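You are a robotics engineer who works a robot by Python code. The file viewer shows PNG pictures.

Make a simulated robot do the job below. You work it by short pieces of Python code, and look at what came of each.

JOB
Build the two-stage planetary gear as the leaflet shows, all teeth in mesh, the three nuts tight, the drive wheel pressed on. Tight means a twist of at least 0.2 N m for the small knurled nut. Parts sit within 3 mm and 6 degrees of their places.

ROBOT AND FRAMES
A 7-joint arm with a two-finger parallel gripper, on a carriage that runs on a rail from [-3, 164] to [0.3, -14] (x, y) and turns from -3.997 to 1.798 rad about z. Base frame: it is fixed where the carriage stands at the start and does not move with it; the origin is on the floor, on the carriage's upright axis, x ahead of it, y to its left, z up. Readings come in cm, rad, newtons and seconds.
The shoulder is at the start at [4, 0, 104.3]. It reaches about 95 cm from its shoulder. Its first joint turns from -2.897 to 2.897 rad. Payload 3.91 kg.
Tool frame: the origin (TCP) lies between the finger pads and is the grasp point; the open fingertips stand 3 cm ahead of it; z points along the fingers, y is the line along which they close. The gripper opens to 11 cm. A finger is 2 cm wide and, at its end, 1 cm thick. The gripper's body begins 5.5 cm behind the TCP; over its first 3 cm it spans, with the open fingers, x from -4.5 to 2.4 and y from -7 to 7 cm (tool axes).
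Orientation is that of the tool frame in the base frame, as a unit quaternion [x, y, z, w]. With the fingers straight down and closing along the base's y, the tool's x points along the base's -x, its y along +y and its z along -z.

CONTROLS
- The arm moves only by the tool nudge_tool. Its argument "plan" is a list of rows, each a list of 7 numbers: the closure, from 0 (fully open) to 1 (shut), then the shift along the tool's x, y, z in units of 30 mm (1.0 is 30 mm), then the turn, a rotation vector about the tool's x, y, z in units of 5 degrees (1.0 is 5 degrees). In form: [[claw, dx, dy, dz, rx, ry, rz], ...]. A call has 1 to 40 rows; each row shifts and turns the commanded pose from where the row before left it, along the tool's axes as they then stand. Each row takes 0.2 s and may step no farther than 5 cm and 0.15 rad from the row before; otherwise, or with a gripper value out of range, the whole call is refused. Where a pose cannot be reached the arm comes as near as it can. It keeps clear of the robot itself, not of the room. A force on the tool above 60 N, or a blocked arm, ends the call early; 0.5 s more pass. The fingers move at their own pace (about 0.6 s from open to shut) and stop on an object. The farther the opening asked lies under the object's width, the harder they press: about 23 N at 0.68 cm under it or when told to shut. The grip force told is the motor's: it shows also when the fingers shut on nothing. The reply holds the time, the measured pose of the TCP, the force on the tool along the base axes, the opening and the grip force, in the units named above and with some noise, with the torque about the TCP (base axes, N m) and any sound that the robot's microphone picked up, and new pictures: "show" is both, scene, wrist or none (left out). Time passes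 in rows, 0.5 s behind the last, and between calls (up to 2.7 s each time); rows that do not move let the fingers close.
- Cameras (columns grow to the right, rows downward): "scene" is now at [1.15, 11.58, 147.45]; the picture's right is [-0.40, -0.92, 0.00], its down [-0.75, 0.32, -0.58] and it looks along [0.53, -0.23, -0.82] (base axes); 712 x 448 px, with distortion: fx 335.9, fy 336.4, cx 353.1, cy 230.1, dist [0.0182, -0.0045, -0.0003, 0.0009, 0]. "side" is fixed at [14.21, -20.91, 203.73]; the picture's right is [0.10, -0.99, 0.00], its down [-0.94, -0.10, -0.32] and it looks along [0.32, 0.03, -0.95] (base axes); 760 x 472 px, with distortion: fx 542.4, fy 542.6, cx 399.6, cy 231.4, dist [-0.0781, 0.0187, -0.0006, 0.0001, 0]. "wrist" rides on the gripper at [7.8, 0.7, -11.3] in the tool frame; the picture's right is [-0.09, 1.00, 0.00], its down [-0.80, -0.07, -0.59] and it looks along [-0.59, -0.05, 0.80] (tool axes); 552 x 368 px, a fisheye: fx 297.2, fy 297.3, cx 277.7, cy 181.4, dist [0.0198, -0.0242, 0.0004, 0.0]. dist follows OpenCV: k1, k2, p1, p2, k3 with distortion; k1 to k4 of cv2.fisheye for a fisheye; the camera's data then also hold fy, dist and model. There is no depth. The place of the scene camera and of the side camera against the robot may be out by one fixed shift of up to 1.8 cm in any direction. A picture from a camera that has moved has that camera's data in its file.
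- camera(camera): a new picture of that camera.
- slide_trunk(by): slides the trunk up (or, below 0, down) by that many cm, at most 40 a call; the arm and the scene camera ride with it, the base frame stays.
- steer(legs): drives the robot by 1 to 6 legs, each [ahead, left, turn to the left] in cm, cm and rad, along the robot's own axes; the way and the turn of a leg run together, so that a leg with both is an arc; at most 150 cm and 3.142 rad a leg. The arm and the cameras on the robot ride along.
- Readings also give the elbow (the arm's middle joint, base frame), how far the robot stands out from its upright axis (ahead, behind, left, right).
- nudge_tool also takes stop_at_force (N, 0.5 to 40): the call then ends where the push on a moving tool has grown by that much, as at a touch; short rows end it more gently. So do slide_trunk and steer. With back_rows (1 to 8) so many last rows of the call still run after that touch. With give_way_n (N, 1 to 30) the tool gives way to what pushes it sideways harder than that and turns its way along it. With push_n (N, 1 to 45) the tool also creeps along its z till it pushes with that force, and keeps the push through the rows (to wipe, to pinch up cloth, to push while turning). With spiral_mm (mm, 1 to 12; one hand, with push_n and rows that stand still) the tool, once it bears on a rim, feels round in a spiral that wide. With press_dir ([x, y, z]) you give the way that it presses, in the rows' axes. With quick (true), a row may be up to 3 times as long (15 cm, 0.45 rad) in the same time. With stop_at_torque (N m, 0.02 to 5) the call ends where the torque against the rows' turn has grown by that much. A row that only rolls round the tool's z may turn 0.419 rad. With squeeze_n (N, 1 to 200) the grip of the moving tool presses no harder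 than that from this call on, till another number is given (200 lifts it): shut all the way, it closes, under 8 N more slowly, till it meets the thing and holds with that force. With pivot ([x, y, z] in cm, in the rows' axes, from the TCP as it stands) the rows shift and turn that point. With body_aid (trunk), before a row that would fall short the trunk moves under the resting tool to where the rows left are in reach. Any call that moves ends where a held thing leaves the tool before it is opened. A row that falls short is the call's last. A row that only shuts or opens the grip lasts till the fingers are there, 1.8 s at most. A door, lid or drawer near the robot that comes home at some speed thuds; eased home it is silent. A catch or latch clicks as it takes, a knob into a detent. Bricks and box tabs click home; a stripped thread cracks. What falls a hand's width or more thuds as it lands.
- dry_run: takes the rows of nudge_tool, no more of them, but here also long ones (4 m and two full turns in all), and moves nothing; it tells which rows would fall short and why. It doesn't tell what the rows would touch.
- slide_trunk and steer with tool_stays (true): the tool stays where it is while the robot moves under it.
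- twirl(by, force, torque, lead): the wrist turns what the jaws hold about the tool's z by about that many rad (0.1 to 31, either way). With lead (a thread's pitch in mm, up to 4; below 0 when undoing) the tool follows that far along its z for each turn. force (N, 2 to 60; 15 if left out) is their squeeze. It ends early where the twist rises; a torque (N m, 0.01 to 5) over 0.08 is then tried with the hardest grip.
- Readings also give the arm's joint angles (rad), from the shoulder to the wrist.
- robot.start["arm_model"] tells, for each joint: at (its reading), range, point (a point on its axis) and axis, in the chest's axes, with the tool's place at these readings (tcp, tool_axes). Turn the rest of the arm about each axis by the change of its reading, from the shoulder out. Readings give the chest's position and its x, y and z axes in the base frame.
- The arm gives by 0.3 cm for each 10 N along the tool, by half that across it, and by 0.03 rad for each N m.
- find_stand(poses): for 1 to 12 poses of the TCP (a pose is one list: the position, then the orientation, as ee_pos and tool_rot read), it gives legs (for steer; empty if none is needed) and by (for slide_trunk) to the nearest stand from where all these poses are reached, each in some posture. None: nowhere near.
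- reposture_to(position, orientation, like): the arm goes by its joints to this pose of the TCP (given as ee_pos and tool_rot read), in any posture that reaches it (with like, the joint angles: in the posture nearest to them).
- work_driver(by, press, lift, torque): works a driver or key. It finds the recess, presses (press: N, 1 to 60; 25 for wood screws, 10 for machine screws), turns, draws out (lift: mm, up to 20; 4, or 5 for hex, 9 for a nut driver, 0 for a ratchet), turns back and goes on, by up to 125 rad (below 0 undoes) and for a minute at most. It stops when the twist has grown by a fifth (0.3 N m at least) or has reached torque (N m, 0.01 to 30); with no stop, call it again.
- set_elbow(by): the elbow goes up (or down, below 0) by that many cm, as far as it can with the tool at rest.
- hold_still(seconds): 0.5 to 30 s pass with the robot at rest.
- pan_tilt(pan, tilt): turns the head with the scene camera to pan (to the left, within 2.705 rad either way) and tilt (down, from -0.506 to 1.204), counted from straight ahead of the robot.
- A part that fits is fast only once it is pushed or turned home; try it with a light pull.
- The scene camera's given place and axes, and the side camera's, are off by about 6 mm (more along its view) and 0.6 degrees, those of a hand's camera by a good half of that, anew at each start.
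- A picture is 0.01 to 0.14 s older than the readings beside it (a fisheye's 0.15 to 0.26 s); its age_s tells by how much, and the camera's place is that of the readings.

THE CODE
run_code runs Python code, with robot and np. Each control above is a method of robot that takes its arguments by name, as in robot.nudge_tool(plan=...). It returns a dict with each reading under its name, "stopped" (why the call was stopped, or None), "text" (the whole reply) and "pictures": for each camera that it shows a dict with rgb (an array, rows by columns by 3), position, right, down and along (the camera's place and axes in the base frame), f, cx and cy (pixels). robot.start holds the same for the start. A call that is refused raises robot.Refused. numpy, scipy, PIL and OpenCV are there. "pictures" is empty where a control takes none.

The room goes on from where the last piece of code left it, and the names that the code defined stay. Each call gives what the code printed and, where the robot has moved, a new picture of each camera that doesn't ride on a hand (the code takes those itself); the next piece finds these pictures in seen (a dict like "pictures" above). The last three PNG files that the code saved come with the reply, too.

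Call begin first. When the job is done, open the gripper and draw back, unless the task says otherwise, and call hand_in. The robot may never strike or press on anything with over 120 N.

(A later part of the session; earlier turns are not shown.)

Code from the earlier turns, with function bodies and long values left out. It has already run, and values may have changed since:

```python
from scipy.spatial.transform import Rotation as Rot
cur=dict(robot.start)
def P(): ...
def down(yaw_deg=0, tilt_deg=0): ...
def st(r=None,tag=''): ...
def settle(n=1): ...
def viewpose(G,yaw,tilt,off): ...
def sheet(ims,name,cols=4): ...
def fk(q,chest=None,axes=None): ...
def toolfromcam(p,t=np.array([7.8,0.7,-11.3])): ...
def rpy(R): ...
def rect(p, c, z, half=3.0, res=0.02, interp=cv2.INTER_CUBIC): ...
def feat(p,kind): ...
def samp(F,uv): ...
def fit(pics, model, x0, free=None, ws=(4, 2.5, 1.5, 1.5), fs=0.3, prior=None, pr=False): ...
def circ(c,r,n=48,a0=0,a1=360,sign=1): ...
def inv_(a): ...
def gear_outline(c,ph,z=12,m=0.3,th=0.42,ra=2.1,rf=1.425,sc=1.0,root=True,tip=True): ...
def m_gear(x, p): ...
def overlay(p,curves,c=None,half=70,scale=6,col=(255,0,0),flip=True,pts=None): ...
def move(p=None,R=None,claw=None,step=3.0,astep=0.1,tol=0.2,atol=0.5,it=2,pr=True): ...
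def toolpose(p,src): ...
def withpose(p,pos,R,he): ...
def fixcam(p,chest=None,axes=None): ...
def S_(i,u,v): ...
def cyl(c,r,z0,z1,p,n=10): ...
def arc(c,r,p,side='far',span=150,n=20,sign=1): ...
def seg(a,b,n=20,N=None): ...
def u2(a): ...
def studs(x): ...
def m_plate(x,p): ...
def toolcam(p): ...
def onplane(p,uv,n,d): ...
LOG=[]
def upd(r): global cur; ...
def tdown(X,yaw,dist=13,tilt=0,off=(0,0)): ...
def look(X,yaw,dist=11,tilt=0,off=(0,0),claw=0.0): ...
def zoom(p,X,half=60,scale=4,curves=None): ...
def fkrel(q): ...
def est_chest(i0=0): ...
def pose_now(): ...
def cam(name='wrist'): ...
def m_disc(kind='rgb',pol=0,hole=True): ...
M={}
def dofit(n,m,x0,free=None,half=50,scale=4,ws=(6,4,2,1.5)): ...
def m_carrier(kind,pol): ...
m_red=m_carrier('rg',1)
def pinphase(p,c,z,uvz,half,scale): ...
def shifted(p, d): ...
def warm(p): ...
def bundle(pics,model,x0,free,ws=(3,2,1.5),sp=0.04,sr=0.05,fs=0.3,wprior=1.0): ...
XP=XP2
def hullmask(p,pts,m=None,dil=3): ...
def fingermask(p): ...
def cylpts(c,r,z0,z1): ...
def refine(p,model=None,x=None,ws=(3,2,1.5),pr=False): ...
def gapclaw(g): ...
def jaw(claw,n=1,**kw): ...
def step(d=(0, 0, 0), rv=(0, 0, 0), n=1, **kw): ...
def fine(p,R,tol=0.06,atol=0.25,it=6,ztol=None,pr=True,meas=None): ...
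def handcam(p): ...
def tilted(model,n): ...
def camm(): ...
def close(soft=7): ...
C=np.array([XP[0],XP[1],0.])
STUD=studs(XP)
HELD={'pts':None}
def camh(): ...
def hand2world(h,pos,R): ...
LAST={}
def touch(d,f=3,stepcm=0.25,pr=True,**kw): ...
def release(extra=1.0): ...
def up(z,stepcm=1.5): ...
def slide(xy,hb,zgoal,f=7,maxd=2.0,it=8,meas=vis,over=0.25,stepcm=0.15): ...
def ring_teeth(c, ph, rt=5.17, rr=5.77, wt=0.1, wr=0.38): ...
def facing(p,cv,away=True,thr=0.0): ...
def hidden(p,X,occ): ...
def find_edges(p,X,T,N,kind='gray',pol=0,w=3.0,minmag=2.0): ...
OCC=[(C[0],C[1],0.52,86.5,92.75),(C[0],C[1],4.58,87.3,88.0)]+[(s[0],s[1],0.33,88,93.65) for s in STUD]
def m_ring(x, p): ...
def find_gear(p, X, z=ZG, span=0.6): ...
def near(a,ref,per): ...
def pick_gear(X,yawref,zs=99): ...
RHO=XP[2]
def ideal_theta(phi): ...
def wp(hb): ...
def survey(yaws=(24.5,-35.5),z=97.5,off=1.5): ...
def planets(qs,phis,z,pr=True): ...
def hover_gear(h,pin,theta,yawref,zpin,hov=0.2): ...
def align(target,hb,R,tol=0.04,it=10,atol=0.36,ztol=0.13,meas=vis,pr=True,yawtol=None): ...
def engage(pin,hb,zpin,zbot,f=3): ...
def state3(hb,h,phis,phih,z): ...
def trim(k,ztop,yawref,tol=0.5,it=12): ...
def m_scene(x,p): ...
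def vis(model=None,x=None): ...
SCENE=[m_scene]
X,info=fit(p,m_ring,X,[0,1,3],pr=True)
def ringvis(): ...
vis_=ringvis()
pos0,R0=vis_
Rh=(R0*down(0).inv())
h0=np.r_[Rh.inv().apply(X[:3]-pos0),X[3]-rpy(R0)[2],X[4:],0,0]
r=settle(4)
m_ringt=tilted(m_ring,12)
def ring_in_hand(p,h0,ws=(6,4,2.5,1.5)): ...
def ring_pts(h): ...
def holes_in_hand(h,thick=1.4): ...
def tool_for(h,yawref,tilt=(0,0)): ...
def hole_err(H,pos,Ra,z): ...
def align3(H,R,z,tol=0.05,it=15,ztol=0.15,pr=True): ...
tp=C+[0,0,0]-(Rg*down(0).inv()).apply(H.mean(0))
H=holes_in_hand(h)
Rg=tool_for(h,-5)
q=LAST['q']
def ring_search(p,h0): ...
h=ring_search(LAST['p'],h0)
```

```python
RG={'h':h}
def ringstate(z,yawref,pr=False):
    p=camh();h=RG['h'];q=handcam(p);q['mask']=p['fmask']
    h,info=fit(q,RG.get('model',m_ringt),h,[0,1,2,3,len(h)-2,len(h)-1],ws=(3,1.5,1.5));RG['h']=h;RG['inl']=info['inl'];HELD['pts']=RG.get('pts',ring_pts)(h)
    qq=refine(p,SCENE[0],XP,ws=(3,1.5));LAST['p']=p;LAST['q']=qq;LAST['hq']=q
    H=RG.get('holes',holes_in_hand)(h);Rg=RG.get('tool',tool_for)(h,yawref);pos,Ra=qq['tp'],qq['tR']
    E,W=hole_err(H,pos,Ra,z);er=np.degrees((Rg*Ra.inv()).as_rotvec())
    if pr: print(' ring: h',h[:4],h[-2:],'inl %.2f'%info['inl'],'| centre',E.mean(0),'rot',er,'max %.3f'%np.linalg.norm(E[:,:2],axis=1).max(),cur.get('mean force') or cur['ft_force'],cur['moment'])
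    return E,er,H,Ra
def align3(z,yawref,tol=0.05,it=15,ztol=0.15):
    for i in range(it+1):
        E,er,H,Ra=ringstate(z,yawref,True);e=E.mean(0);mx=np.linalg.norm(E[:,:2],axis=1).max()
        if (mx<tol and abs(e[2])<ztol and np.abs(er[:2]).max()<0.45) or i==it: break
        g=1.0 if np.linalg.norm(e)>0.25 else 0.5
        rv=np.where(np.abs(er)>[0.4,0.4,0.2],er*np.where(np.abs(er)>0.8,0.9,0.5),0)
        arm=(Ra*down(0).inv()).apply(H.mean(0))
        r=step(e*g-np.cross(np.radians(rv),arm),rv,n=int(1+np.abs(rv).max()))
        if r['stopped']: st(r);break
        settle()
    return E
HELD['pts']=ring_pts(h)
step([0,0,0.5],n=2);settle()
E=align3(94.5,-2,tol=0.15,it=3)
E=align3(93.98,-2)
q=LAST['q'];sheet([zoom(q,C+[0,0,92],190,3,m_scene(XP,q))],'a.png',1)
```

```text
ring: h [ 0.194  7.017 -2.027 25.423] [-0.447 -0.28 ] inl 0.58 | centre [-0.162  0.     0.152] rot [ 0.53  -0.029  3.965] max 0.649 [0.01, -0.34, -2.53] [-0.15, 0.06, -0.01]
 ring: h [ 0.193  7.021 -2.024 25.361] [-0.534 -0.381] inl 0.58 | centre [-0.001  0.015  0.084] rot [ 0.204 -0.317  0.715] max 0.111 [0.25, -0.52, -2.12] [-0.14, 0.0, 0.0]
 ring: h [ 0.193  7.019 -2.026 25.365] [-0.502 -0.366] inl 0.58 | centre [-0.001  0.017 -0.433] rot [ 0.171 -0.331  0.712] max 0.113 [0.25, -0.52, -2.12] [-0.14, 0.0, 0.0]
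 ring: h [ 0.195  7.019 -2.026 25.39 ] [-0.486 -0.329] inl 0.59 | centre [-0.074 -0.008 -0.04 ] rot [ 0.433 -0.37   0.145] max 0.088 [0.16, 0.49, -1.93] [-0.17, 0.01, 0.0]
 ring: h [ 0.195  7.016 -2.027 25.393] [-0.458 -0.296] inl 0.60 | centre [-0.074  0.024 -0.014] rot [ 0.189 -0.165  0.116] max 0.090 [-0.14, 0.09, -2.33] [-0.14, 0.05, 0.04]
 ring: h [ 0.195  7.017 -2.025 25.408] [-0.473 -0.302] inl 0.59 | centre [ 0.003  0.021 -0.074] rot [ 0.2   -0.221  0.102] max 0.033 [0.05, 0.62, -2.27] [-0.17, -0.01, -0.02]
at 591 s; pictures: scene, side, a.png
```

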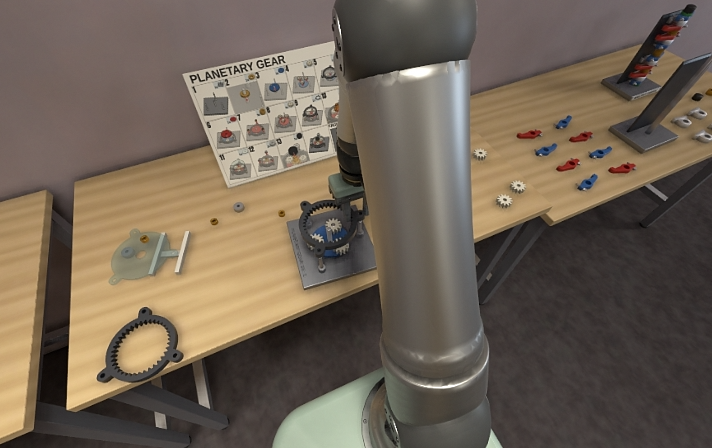

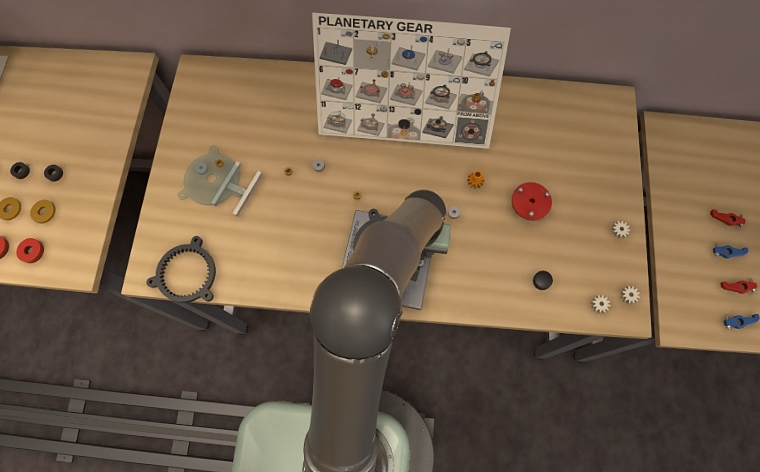

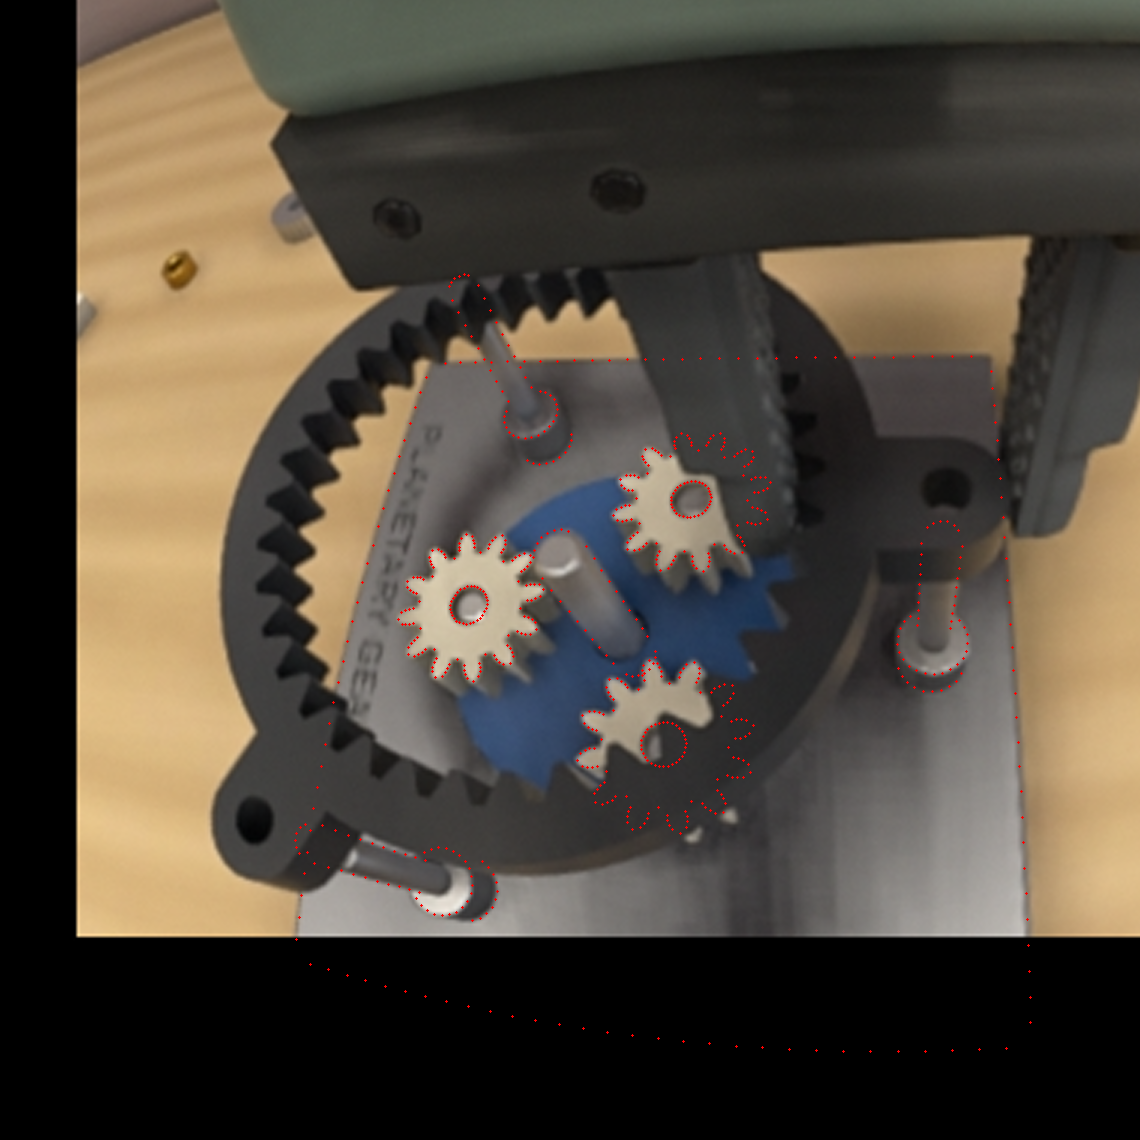

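```python
r=touch([0,0,-0.8],2.5,0.06);settle(3)
E,er,H,Ra=ringstate(93.7,-2,True);print(E)
q=LAST['q'];sheet([zoom(q,C+[0,0,92],190,3)],'a.png',1)
```

```text
touch [ 47.1  -22.71  96.44] F [-0.1, -0.3, -2.5] M [-0.15, 0.01, 0.02] gap 3.7 |  | []
 ring: h [ 0.191  7.011 -2.021 25.369] [-0.475 -0.302] inl 0.58 | centre [0.065 0.034 0.646] rot [ 0.205 -0.225  0.056] max 0.081 [-0.3, 0.05, -2.29] [-0.19, 0.01, 0.04]
[[0.061 0.04  0.685]
 [0.062 0.027 0.637]
 [0.073 0.035 0.615]]
at 595 s; pictures: scene, side, a.png
```

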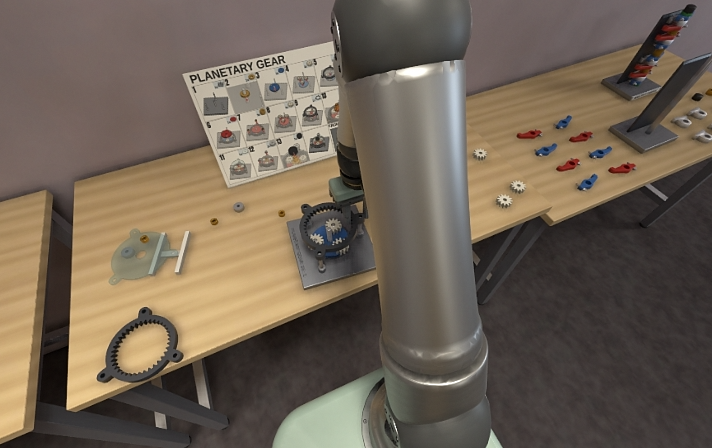

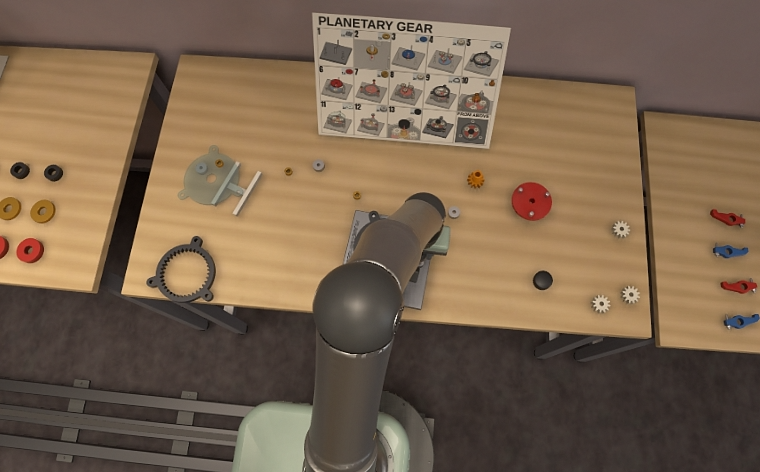

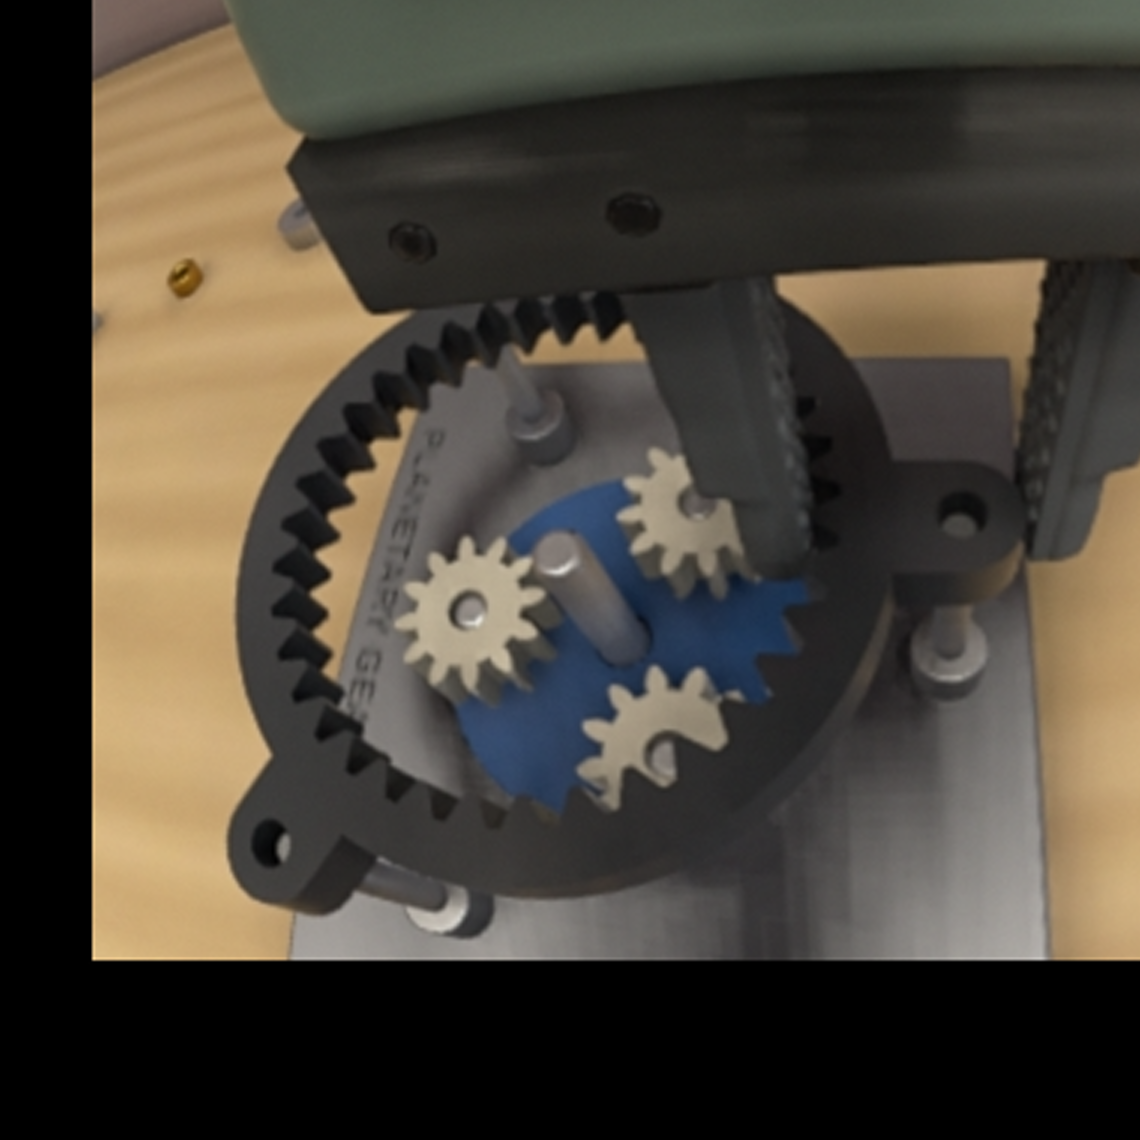

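```python
def ringslide(zgoal,yawref,f=5,maxd=1.3,it=8,over=0.0,stepcm=0.12):
    last=None;stuck=0
    for i in range(it):
        E,er,H,Ra=ringstate(zgoal,yawref,True);e=E.mean(0)
        if e[2]>-0.12: return True
        if last is not None and r['stopped'] and e[2]-last<0.08:
            stuck+=1
            if stuck>=2: print('no progress');return False
        else: stuck=0
        last=e[2]
        if np.linalg.norm(e[:2])>0.04: step([e[0]*0.6,e[1]*0.6,0])
        r=touch([0,0,max(e[2]-over,-maxd)],f,stepcm);settle(3)
    return False
ok=ringslide(89.75,-2);print(ok)
if ok: E=align3(89.68,-2,tol=0.04,it=6)
q=LAST['q'];sheet([zoom(q,C+[0,0,90],190,3)],'a.png',1)
```

```text
ring: h [ 0.19   7.01  -2.02  25.365] [-0.476 -0.303] inl 0.57 | centre [ 0.067  0.035 -3.306] rot [ 0.209 -0.224  0.062] max 0.083 [-0.3, 0.05, -2.29] [-0.19, 0.01, 0.04]
touch [ 47.13 -22.73  95.2 ] F [2.0, -1.0, -1.9] M [-0.12, -0.05, 0.03] gap 3.7 |  | []
 ring: h [ 0.193  7.009 -2.024 25.382] [-0.447 -0.318] inl 0.54 | centre [ 0.06   0.002 -2.033] rot [ 0.232 -0.081  0.116] max 0.076 [2.36, -0.91, -1.15] [-0.17, -0.05, 0.03]
touch [ 47.19 -22.63  93.89] F [0.0, -1.7, -2.1] M [-0.26, 0.0, 0.14] gap 3.7 |  | []
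 ring: h [ 0.193  7.018 -2.025 25.33 ] [-0.537 -0.375] inl 0.52 | centre [ 0.016 -0.055 -0.756] rot [ 0.351 -0.075  0.122] max 0.070 [0.74, -1.74, -2.29] [-0.21, 0.02, 0.02]
touch [ 47.18 -22.64  93.09] F [0.6, -0.3, -1.4] M [-0.17, -0.06, 0.03] gap 3.7 |  | []
 ring: h [ 0.193  7.012 -2.022 25.351] [-0.504 -0.348] inl 0.55 | centre [0.042 0.021 0.041] rot [ 0.234 -0.182  0.142] max 0.065 [0.24, 0.2, -1.82] [-0.13, -0.01, -0.02]
True
 ring: h [ 0.192  7.013 -2.021 25.346] [-0.517 -0.355] inl 0.54 | centre [ 0.044  0.022 -0.033] rot [ 0.249 -0.176  0.147] max 0.068 [0.24, 0.2, -1.82] [-0.13, -0.01, -0.02]
 ring: h [ 0.196  7.016 -2.027 25.355] [-0.479 -0.331] inl 0.53 | centre [ 0.036  0.017 -0.024] rot [ 0.214 -0.201  0.137] max 0.058 [-0.05, -0.27, -2.85] [-0.13, 0.0, 0.01]
 ring: h [ 0.19   7.013 -2.019 25.346] [-0.536 -0.291] inl 0.53 | centre [-0.047  0.001 -0.071] rot [ 0.298 -0.286  0.026] max 0.050 [-0.3, -0.58, -2.19] [-0.13, 0.06, 0.03]
 ring: h [ 0.19   7.009 -2.015 25.358] [-0.553 -0.307] inl 0.53 | centre [ 0.039 -0.026  0.035] rot [ 0.318 -0.16   0.15 ] max 0.065 [0.64, -0.5, -2.37] [-0.18, -0.03, -0.03]
 ring: h [ 0.193  7.018 -2.025 25.329] [-0.556 -0.399] inl 0.54 | centre [ 0.042 -0.024  0.017] rot [ 0.31  -0.108  0.202] max 0.074 [0.06, 0.04, -2.15] [-0.17, 0.01, 0.01]
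 ring: h [ 0.195  7.015 -2.025 25.388] [-0.506 -0.278] inl 0.55 | centre [-0.049  0.027 -0.021] rot [ 0.211 -0.228  0.043] max 0.061 [-0.16, 0.06, -2.09] [-0.14, 0.03, 0.07]
 ring: h [ 0.194  7.014 -2.024 25.367] [-0.511 -0.303] inl 0.55 | centre [0.033 0.014 0.053] rot [ 0.265 -0.17   0.14 ] max 0.053 [0.14, 0.03, -2.07] [-0.13, 0.03, 0.02]
at 609 s; pictures: scene, side, a.png
```

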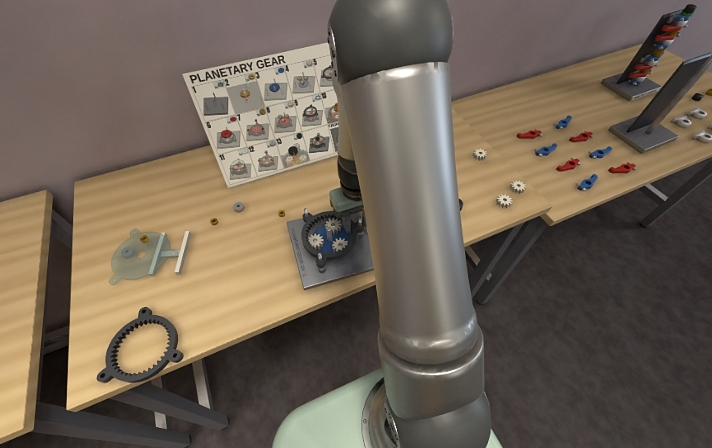

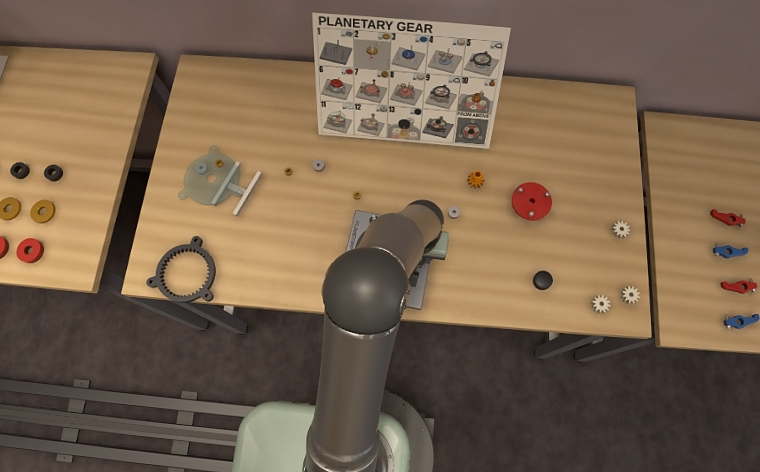

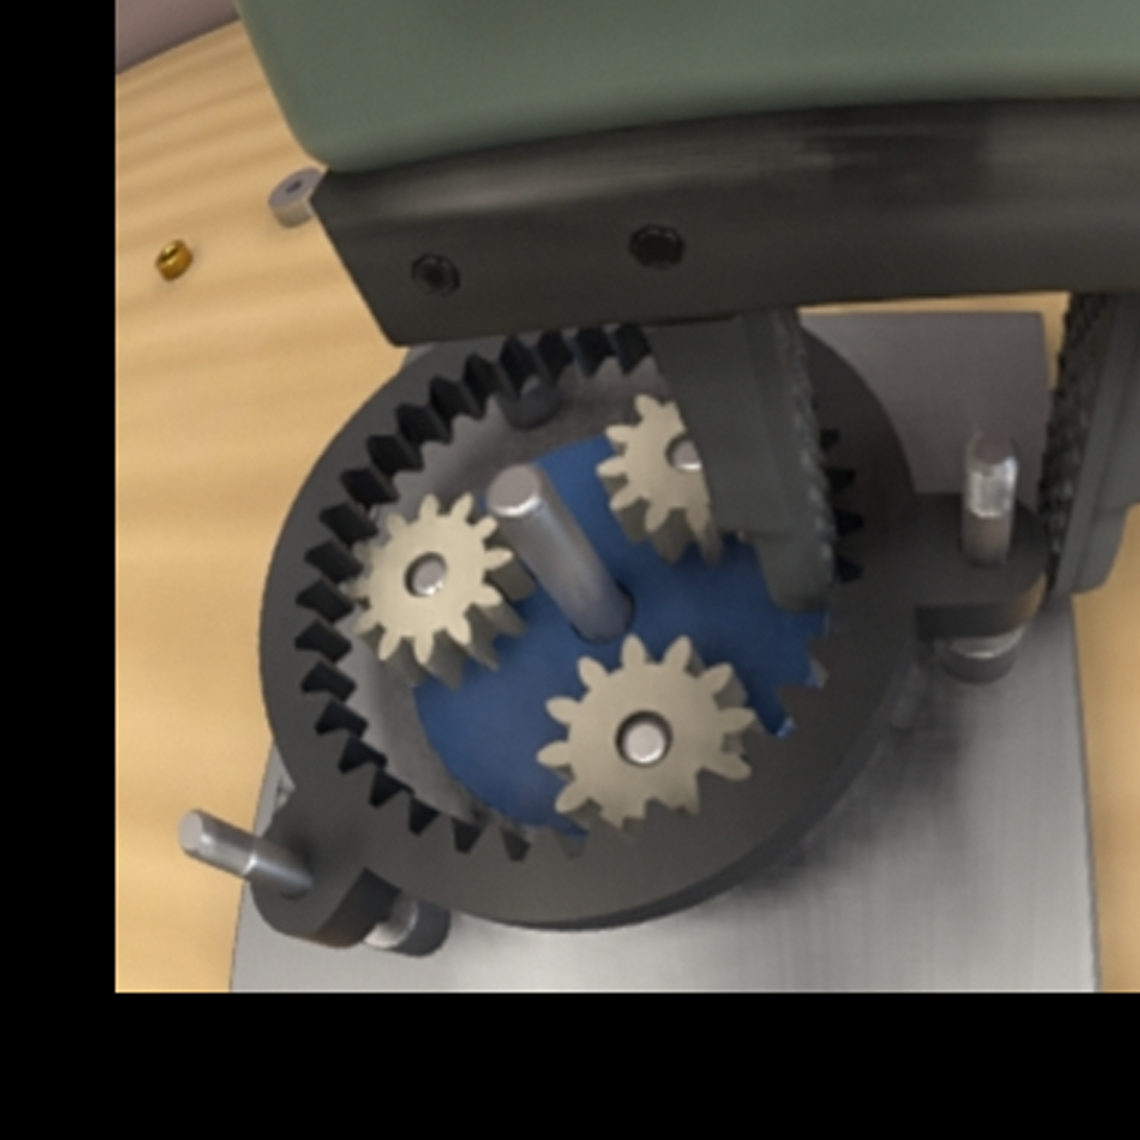

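```python
r=touch([0,0,-0.7],2.5,0.06);settle(3)
E,er,H,Ra=ringstate(88.05,-2,True);print(E)
q=LAST['q'];sheet([zoom(q,C+[0,0,90],190,3)],'a.png',1)
```

```text
touch [ 47.21 -22.64  92.45] F [-0.9, 0.0, -2.0] M [-0.19, 0.04, 0.05] gap 3.7 | stopped in row 12: the force on the tool changed by as much  | []
 ring: h [ 0.194  7.015 -2.024 25.36 ] [-0.516 -0.298] inl 0.53 | centre [-0.042 -0.026 -1.052] rot [ 0.367 -0.273  0.032] max 0.053 [-0.99, -1.06, -2.34] [-0.21, 0.03, 0.1]
[[-0.045 -0.023 -0.997]
 [-0.043 -0.031 -1.053]
 [-0.038 -0.025 -1.105]]
at 613 s; pictures: scene, side, a.png
```

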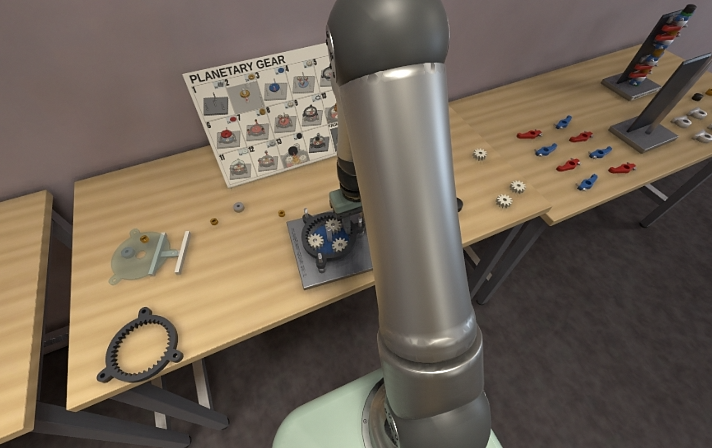

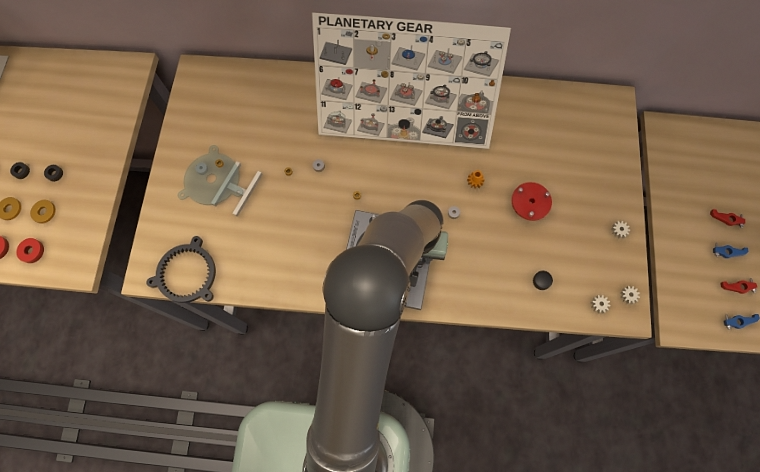

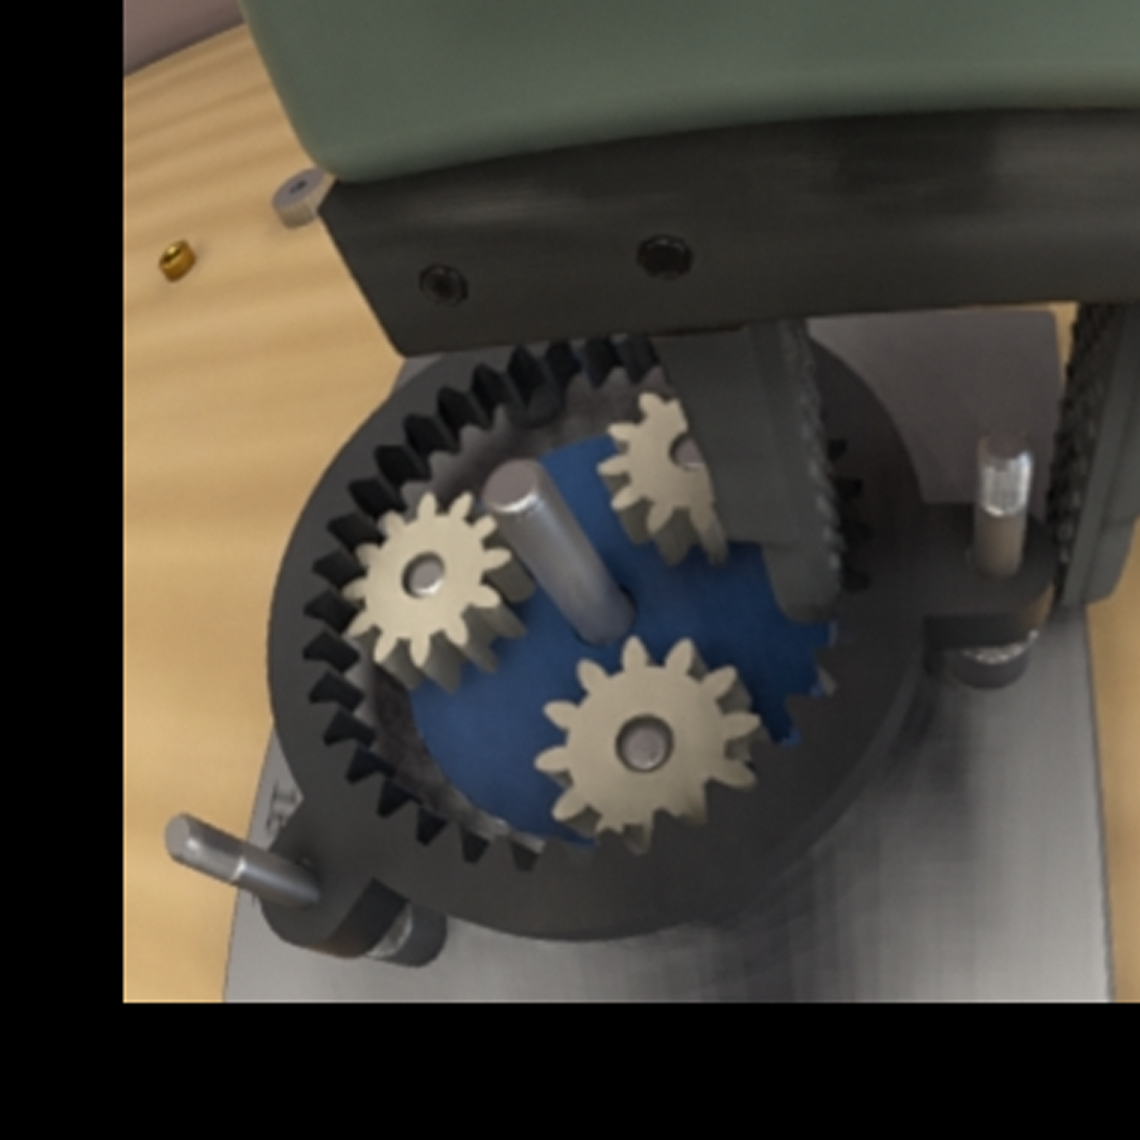

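```python
ok=ringslide(88.05,-2,f=5,over=0.15,stepcm=0.08);print(ok)
q=LAST['q'];sheet([zoom(q,C+[0,0,90],190,3)],'a.png',1)
```

```text
ring: h [ 0.192  7.011 -2.02  25.368] [-0.524 -0.274] inl 0.52 | centre [-0.041 -0.024 -1.053] rot [ 0.374 -0.297  0.026] max 0.050 [-0.99, -1.06, -2.34] [-0.21, 0.03, 0.1]
touch [ 47.12 -22.68  91.56] F [0.7, -0.4, -2.7] M [-0.16, -0.01, -0.02] gap 3.7 | stopped in row 15: the force on the tool changed by as much  | []
 ring: h [ 0.204  7.011 -2.011 25.203] [-0.536 -0.214] inl 0.50 | centre [ 0.046  0.013 -0.149] rot [ 0.193 -0.131  0.3  ] max 0.087 [1.22, 0.17, -1.21] [-0.15, -0.08, 0.03]
touch [ 47.12 -22.72  91.56] F [-0.4, 1.1, -2.6] M [-0.09, 0.0, 0.07] gap 3.7 | stopped in row 4: the force on the tool changed by as much a | []
 ring: h [ 0.213  7.017 -2.018 25.077] [-0.605 -0.443] inl 0.48 | centre [ 0.021  0.042 -0.157] rot [ 0.288 -0.145  0.256] max 0.073 [-0.31, 0.82, -1.91] [-0.13, 0.01, 0.1]
touch [ 47.21 -22.67  91.59] F [-0.6, 1.3, -1.4] M [-0.13, -0.02, 0.02] gap 3.7 | stopped in row 4: the force on the tool changed by as much a | []
 ring: h [ 0.216  7.01  -2.02  25.013] [-0.536 -0.454] inl 0.46 | centre [-0.009 -0.026 -0.136] rot [ 0.056 -0.135  0.337] max 0.072 [-0.8, -0.52, -1.17] [-0.04, -0.03, 0.14]
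no progress
False
at 622 s; pictures: scene, side, a.png
```

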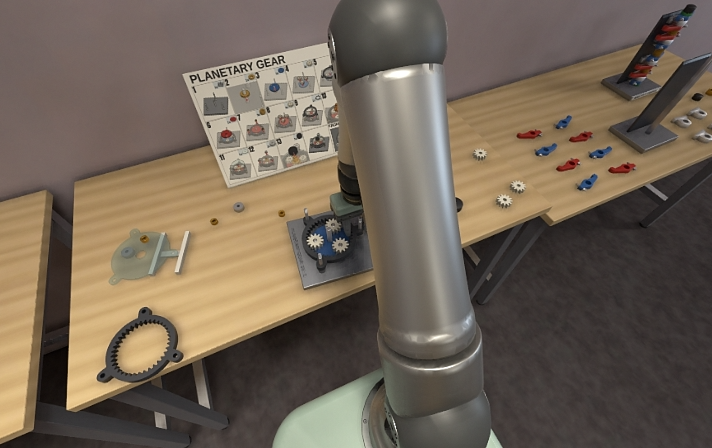

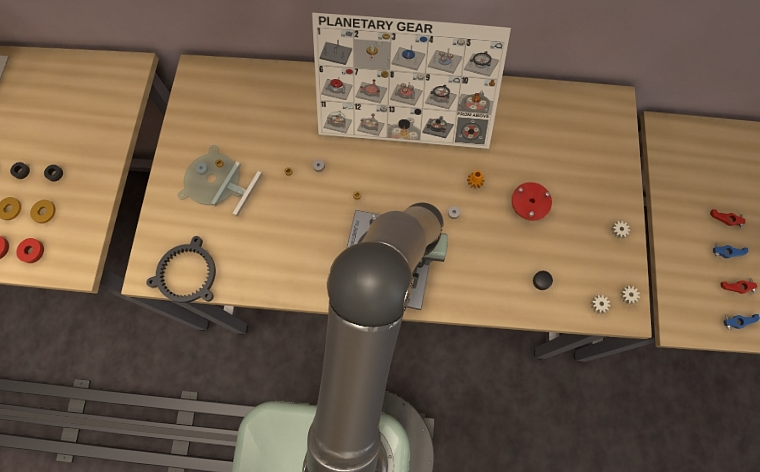

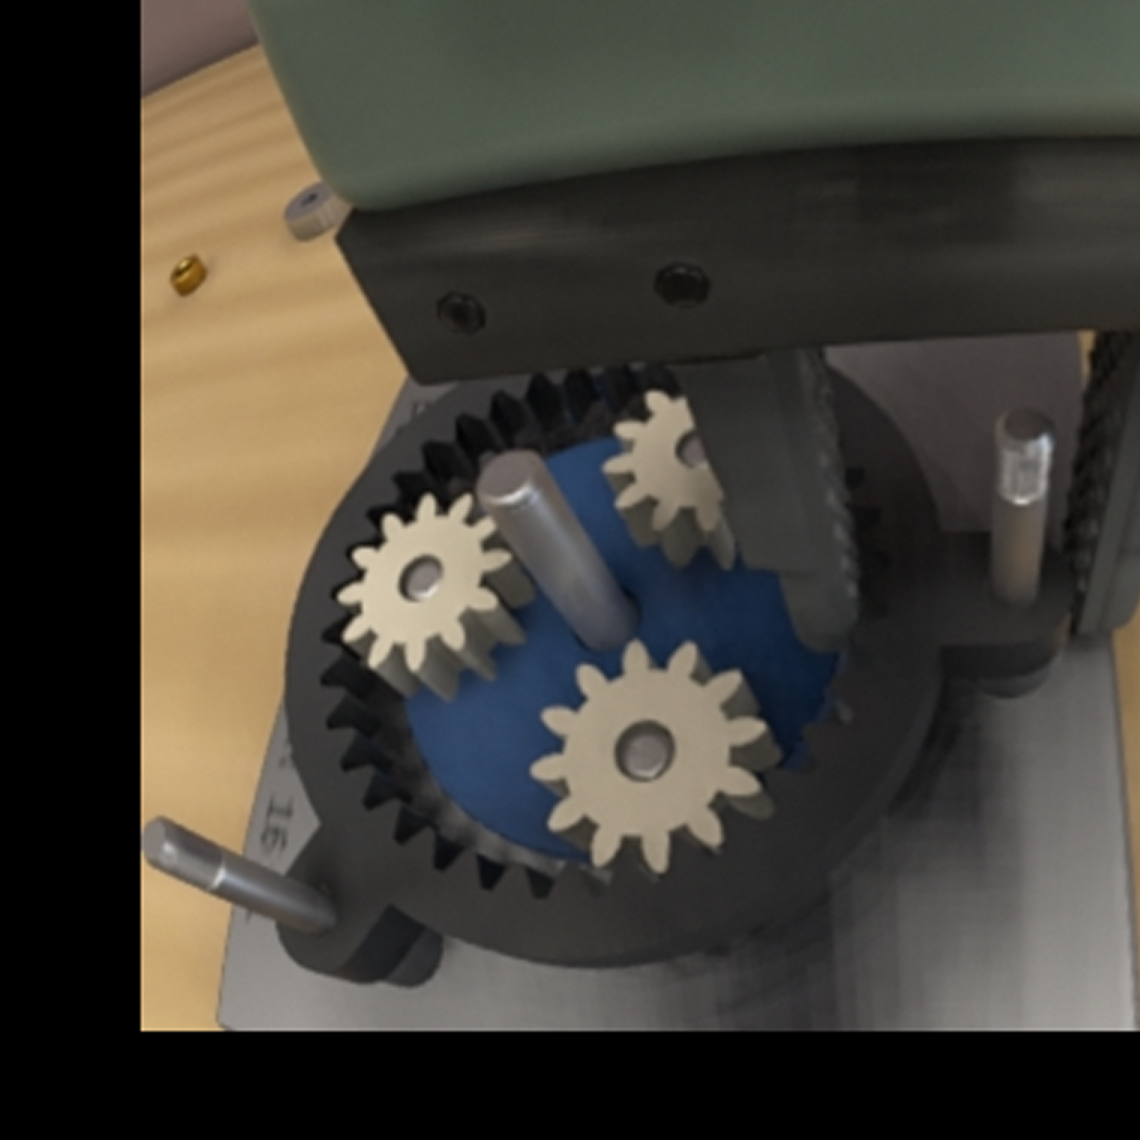

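```python
release(0.8);up(98,1.0)
OCC+= [(s[0],s[1],0.95,88.1,89.35) for s in STUD]
def m_plate2(x,p,zs=89.5):
    # edges of the plate, and the free lengths of shaft and studs
    L=m_plate(x,p)[:4];c=np.array([x[0],x[1],0])
    if ZSH[0]<92: L+=[(*cyl(c,x[8],ZSH[0]+0.3,x[9]-0.3,p),'gray',0),(*arc([x[0],x[1],x[9]],x[8]-0.05,p,'far',120,8),'gray',0)]
    for s_ in studs(x):
        L+=[(*cyl(s_,x[10],ZST[0]+0.3,x[11]-0.3,p),'rgb',0),(*arc([s_[0],s_[1],x[11]],x[10]-0.05,p,'far',120,6),'rgb',0)]
    return L
ZSH=[88.1];ZST=[89.5]
def survey(yaws=(24.5,-35.5),z=98,off=1.0,model=None):
    out=[]
    for yaw in yaws:
        move(C+off*u2(yaw)*(-1)+[0,0,z],down(yaw),claw=0,pr=False);p=camh();out.append(refine(p,model or m_plate2,XP))
    return out
qs=survey((-35.5,24.5,84.5));PLN=planets(qs,[-35.5,84,205],89.47,2)
XR1,info=fit(qs,m_ringt,np.r_[C[0],C[1],89.45,RHO,M['r1'][4:],0,0],[0,1,2,3,12,13],ws=(2.5,1.5,1.5),pr=True)
sheet([zoom(q,C+[0,0,89],130,3.5) for q in qs[:2]],'a.png',2)
```

```text
released t 622.8 p [47.29, -22.63, 91.64] rpy [ 0.46  0.46 -0.8 ] F [0.1, -1.4, -0.4] M [-0.02, 0.04, 0.0] gap 4.49 gf 0.0 stop None
   [ 50.514 -17.772  89.47  -21.059] 0.86
   [ 50.531 -17.753  89.47  -20.986] 0.93
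   [ 50.509 -17.74   89.47  -20.966] 0.94
planet phi -35.43 R 3.635 z 89.52 theta -20.99 mismatch -0.32 inl 0.91
   [ 47.939 -12.065  89.47   99.84 ] 0.95
   [ 47.94  -12.051  89.47   99.625] 0.91
   [ 47.915 -12.051  89.47   99.788] 0.81
planet phi 83.87 R 3.604 z 89.50 theta 99.76 mismatch -0.98 inl 0.88
   [ 44.339 -17.164  89.47  219.277] 0.91
   [ 44.336 -17.143  89.47  219.225] 0.96
   [ 44.314 -17.151  89.47  219.277] 0.97
planet phi 205.12 R 3.546 z 89.50 theta 219.26 mismatch 1.01 inl 0.93
[ 47.563 -15.61   89.59  -95.726   1.353   6.668   7.785   1.073   0.417   0.007   0.095   0.439   0.009  -0.036] n 893 / 1098 mad 0.18 inl 0.70
at 635 s; pictures: scene, side, a.png
```

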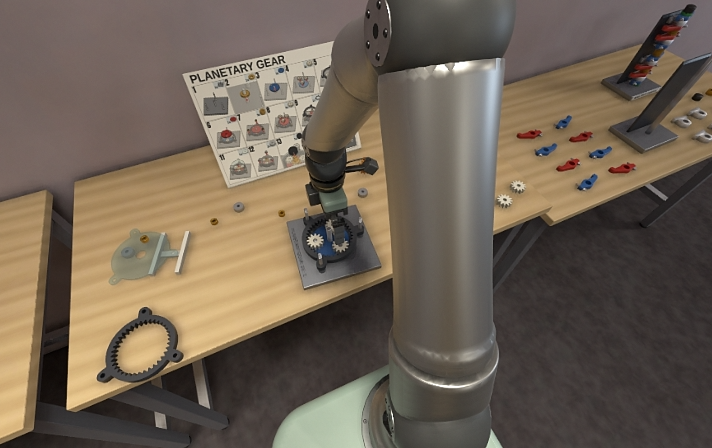

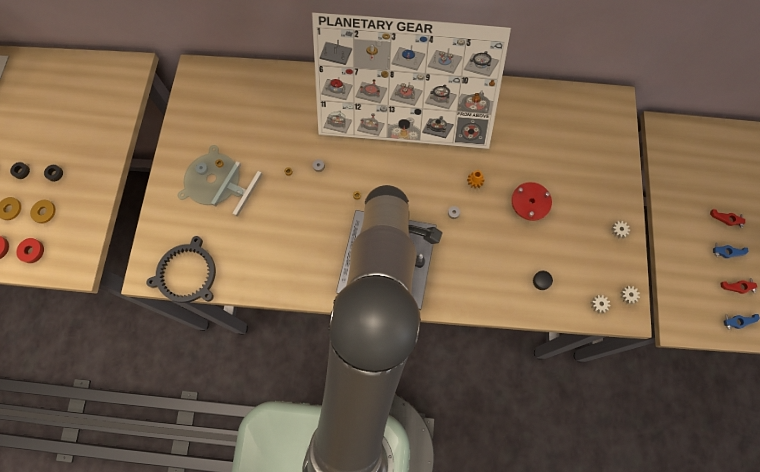

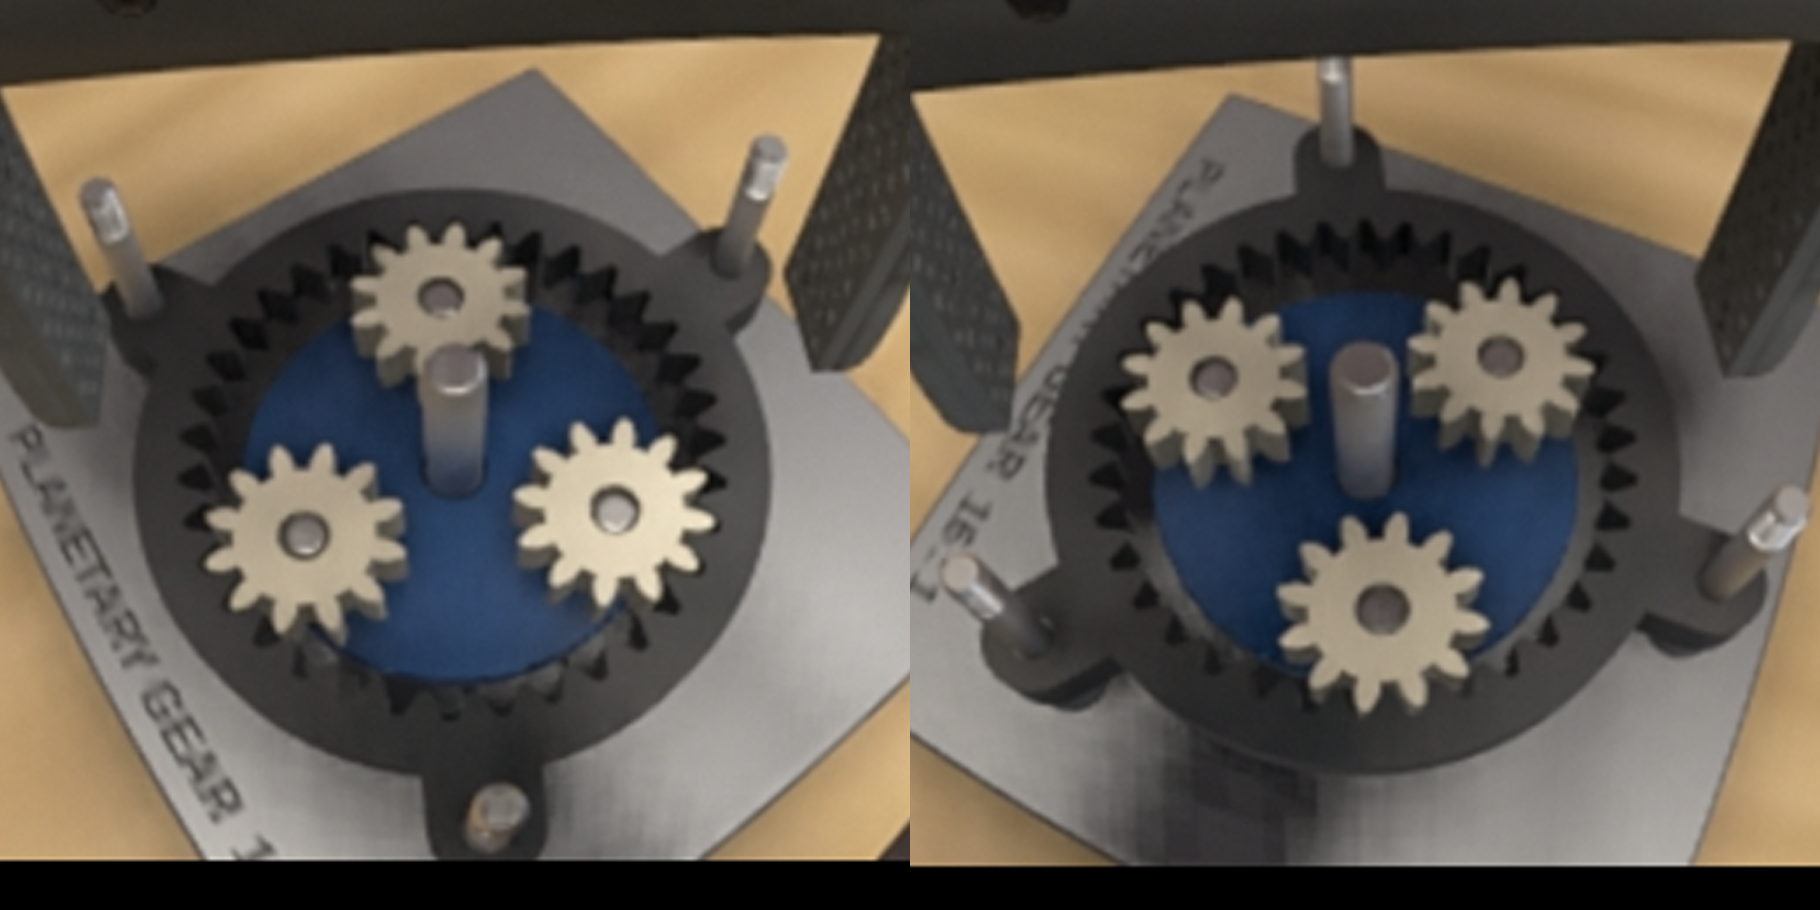

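```python
XRd=M['red'].copy();tgt=np.array([XRd[0],XRd[1],85.5])
up(101);move([52,-40,101],down(-20),claw=0,pr=False)
RS=[]
for yaw,tilt in ((-20,-46),(-5,-46)):
    R_=down(yaw,tilt);d=np.array([*(np.cos(np.radians(20))*u2(yaw)[:2]),-np.sin(np.radians(20))])
    campos=tgt-25*d;tp=campos-R_.apply([7.9,0.75,-11.07]);print(campos,tp,tp+R_.apply([1,0,3]))
    move(tp+[0,0,3],R_,pr=False);move(tp,R_);RS.append(camh())
move(P()+[0,0,6],pr=False);move([58,-45,100],down(-20),pr=False)
def m_subsun(x,p): # bottom outline of the sun, near teeth only
    X,T,N=gear_outline([x[0],x[1],85.03],x[2]);o=np.array(p['position'])[:2]-x[:2];o/=np.linalg.norm(o)
    k=((X[:,:2]-x[:2])@o)>0.8
    return [(X[k],T[k],N[k],'rg',1)]
ims=[]
for p in RS:
    x,info=fit(p,m_red,XRd,[0,1,3],pr=True)
    a=np.clip((zoom(p,tgt,60,7)/255.)**0.6*255,0,255).astype(np.uint8);b=zoom(p,tgt,60,7,m_subsun([x[0],x[1],x[3]],p)+m_red(x,p))
    ims+=[a[180:620],b[180:620]]
sheet(ims,'a.png',2)
```

```text
[ 42.339 -40.094  94.051] [ 54.722 -45.399  92.043] [ 56.097 -45.9    89.24 ]
 t 648.0 p [54.69, -45.43, 91.97] rpy [ -0.13 -45.8  -19.83] F [-0.5, -0.7, 0.5] M [-0.04, -0.01, 0.02] gap 10.99 gf 0.1 stop None
[ 41.012 -46.082  94.051] [ 54.346 -48.001  92.043] [ 55.804 -48.129  89.24 ]
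 t 653.7 p [54.35, -48.04, 91.96] rpy [  0.08 -45.94  -4.89] F [0.1, -0.2, -0.6] M [-0.03, 0.02, 0.0] gap 10.99 gf 0.0 stop None
[ 64.32  -48.105  87.464 174.993   0.772   4.65    0.693   0.492   1.267   3.604] n 174 / 192 mad 0.32 inl 0.65
[ 64.286 -48.117  87.464 175.115   0.772   4.65    0.693   0.492   1.267   3.604] n 158 / 192 mad 0.33 inl 0.61
at 658 s; pictures: scene, side, a.png
```

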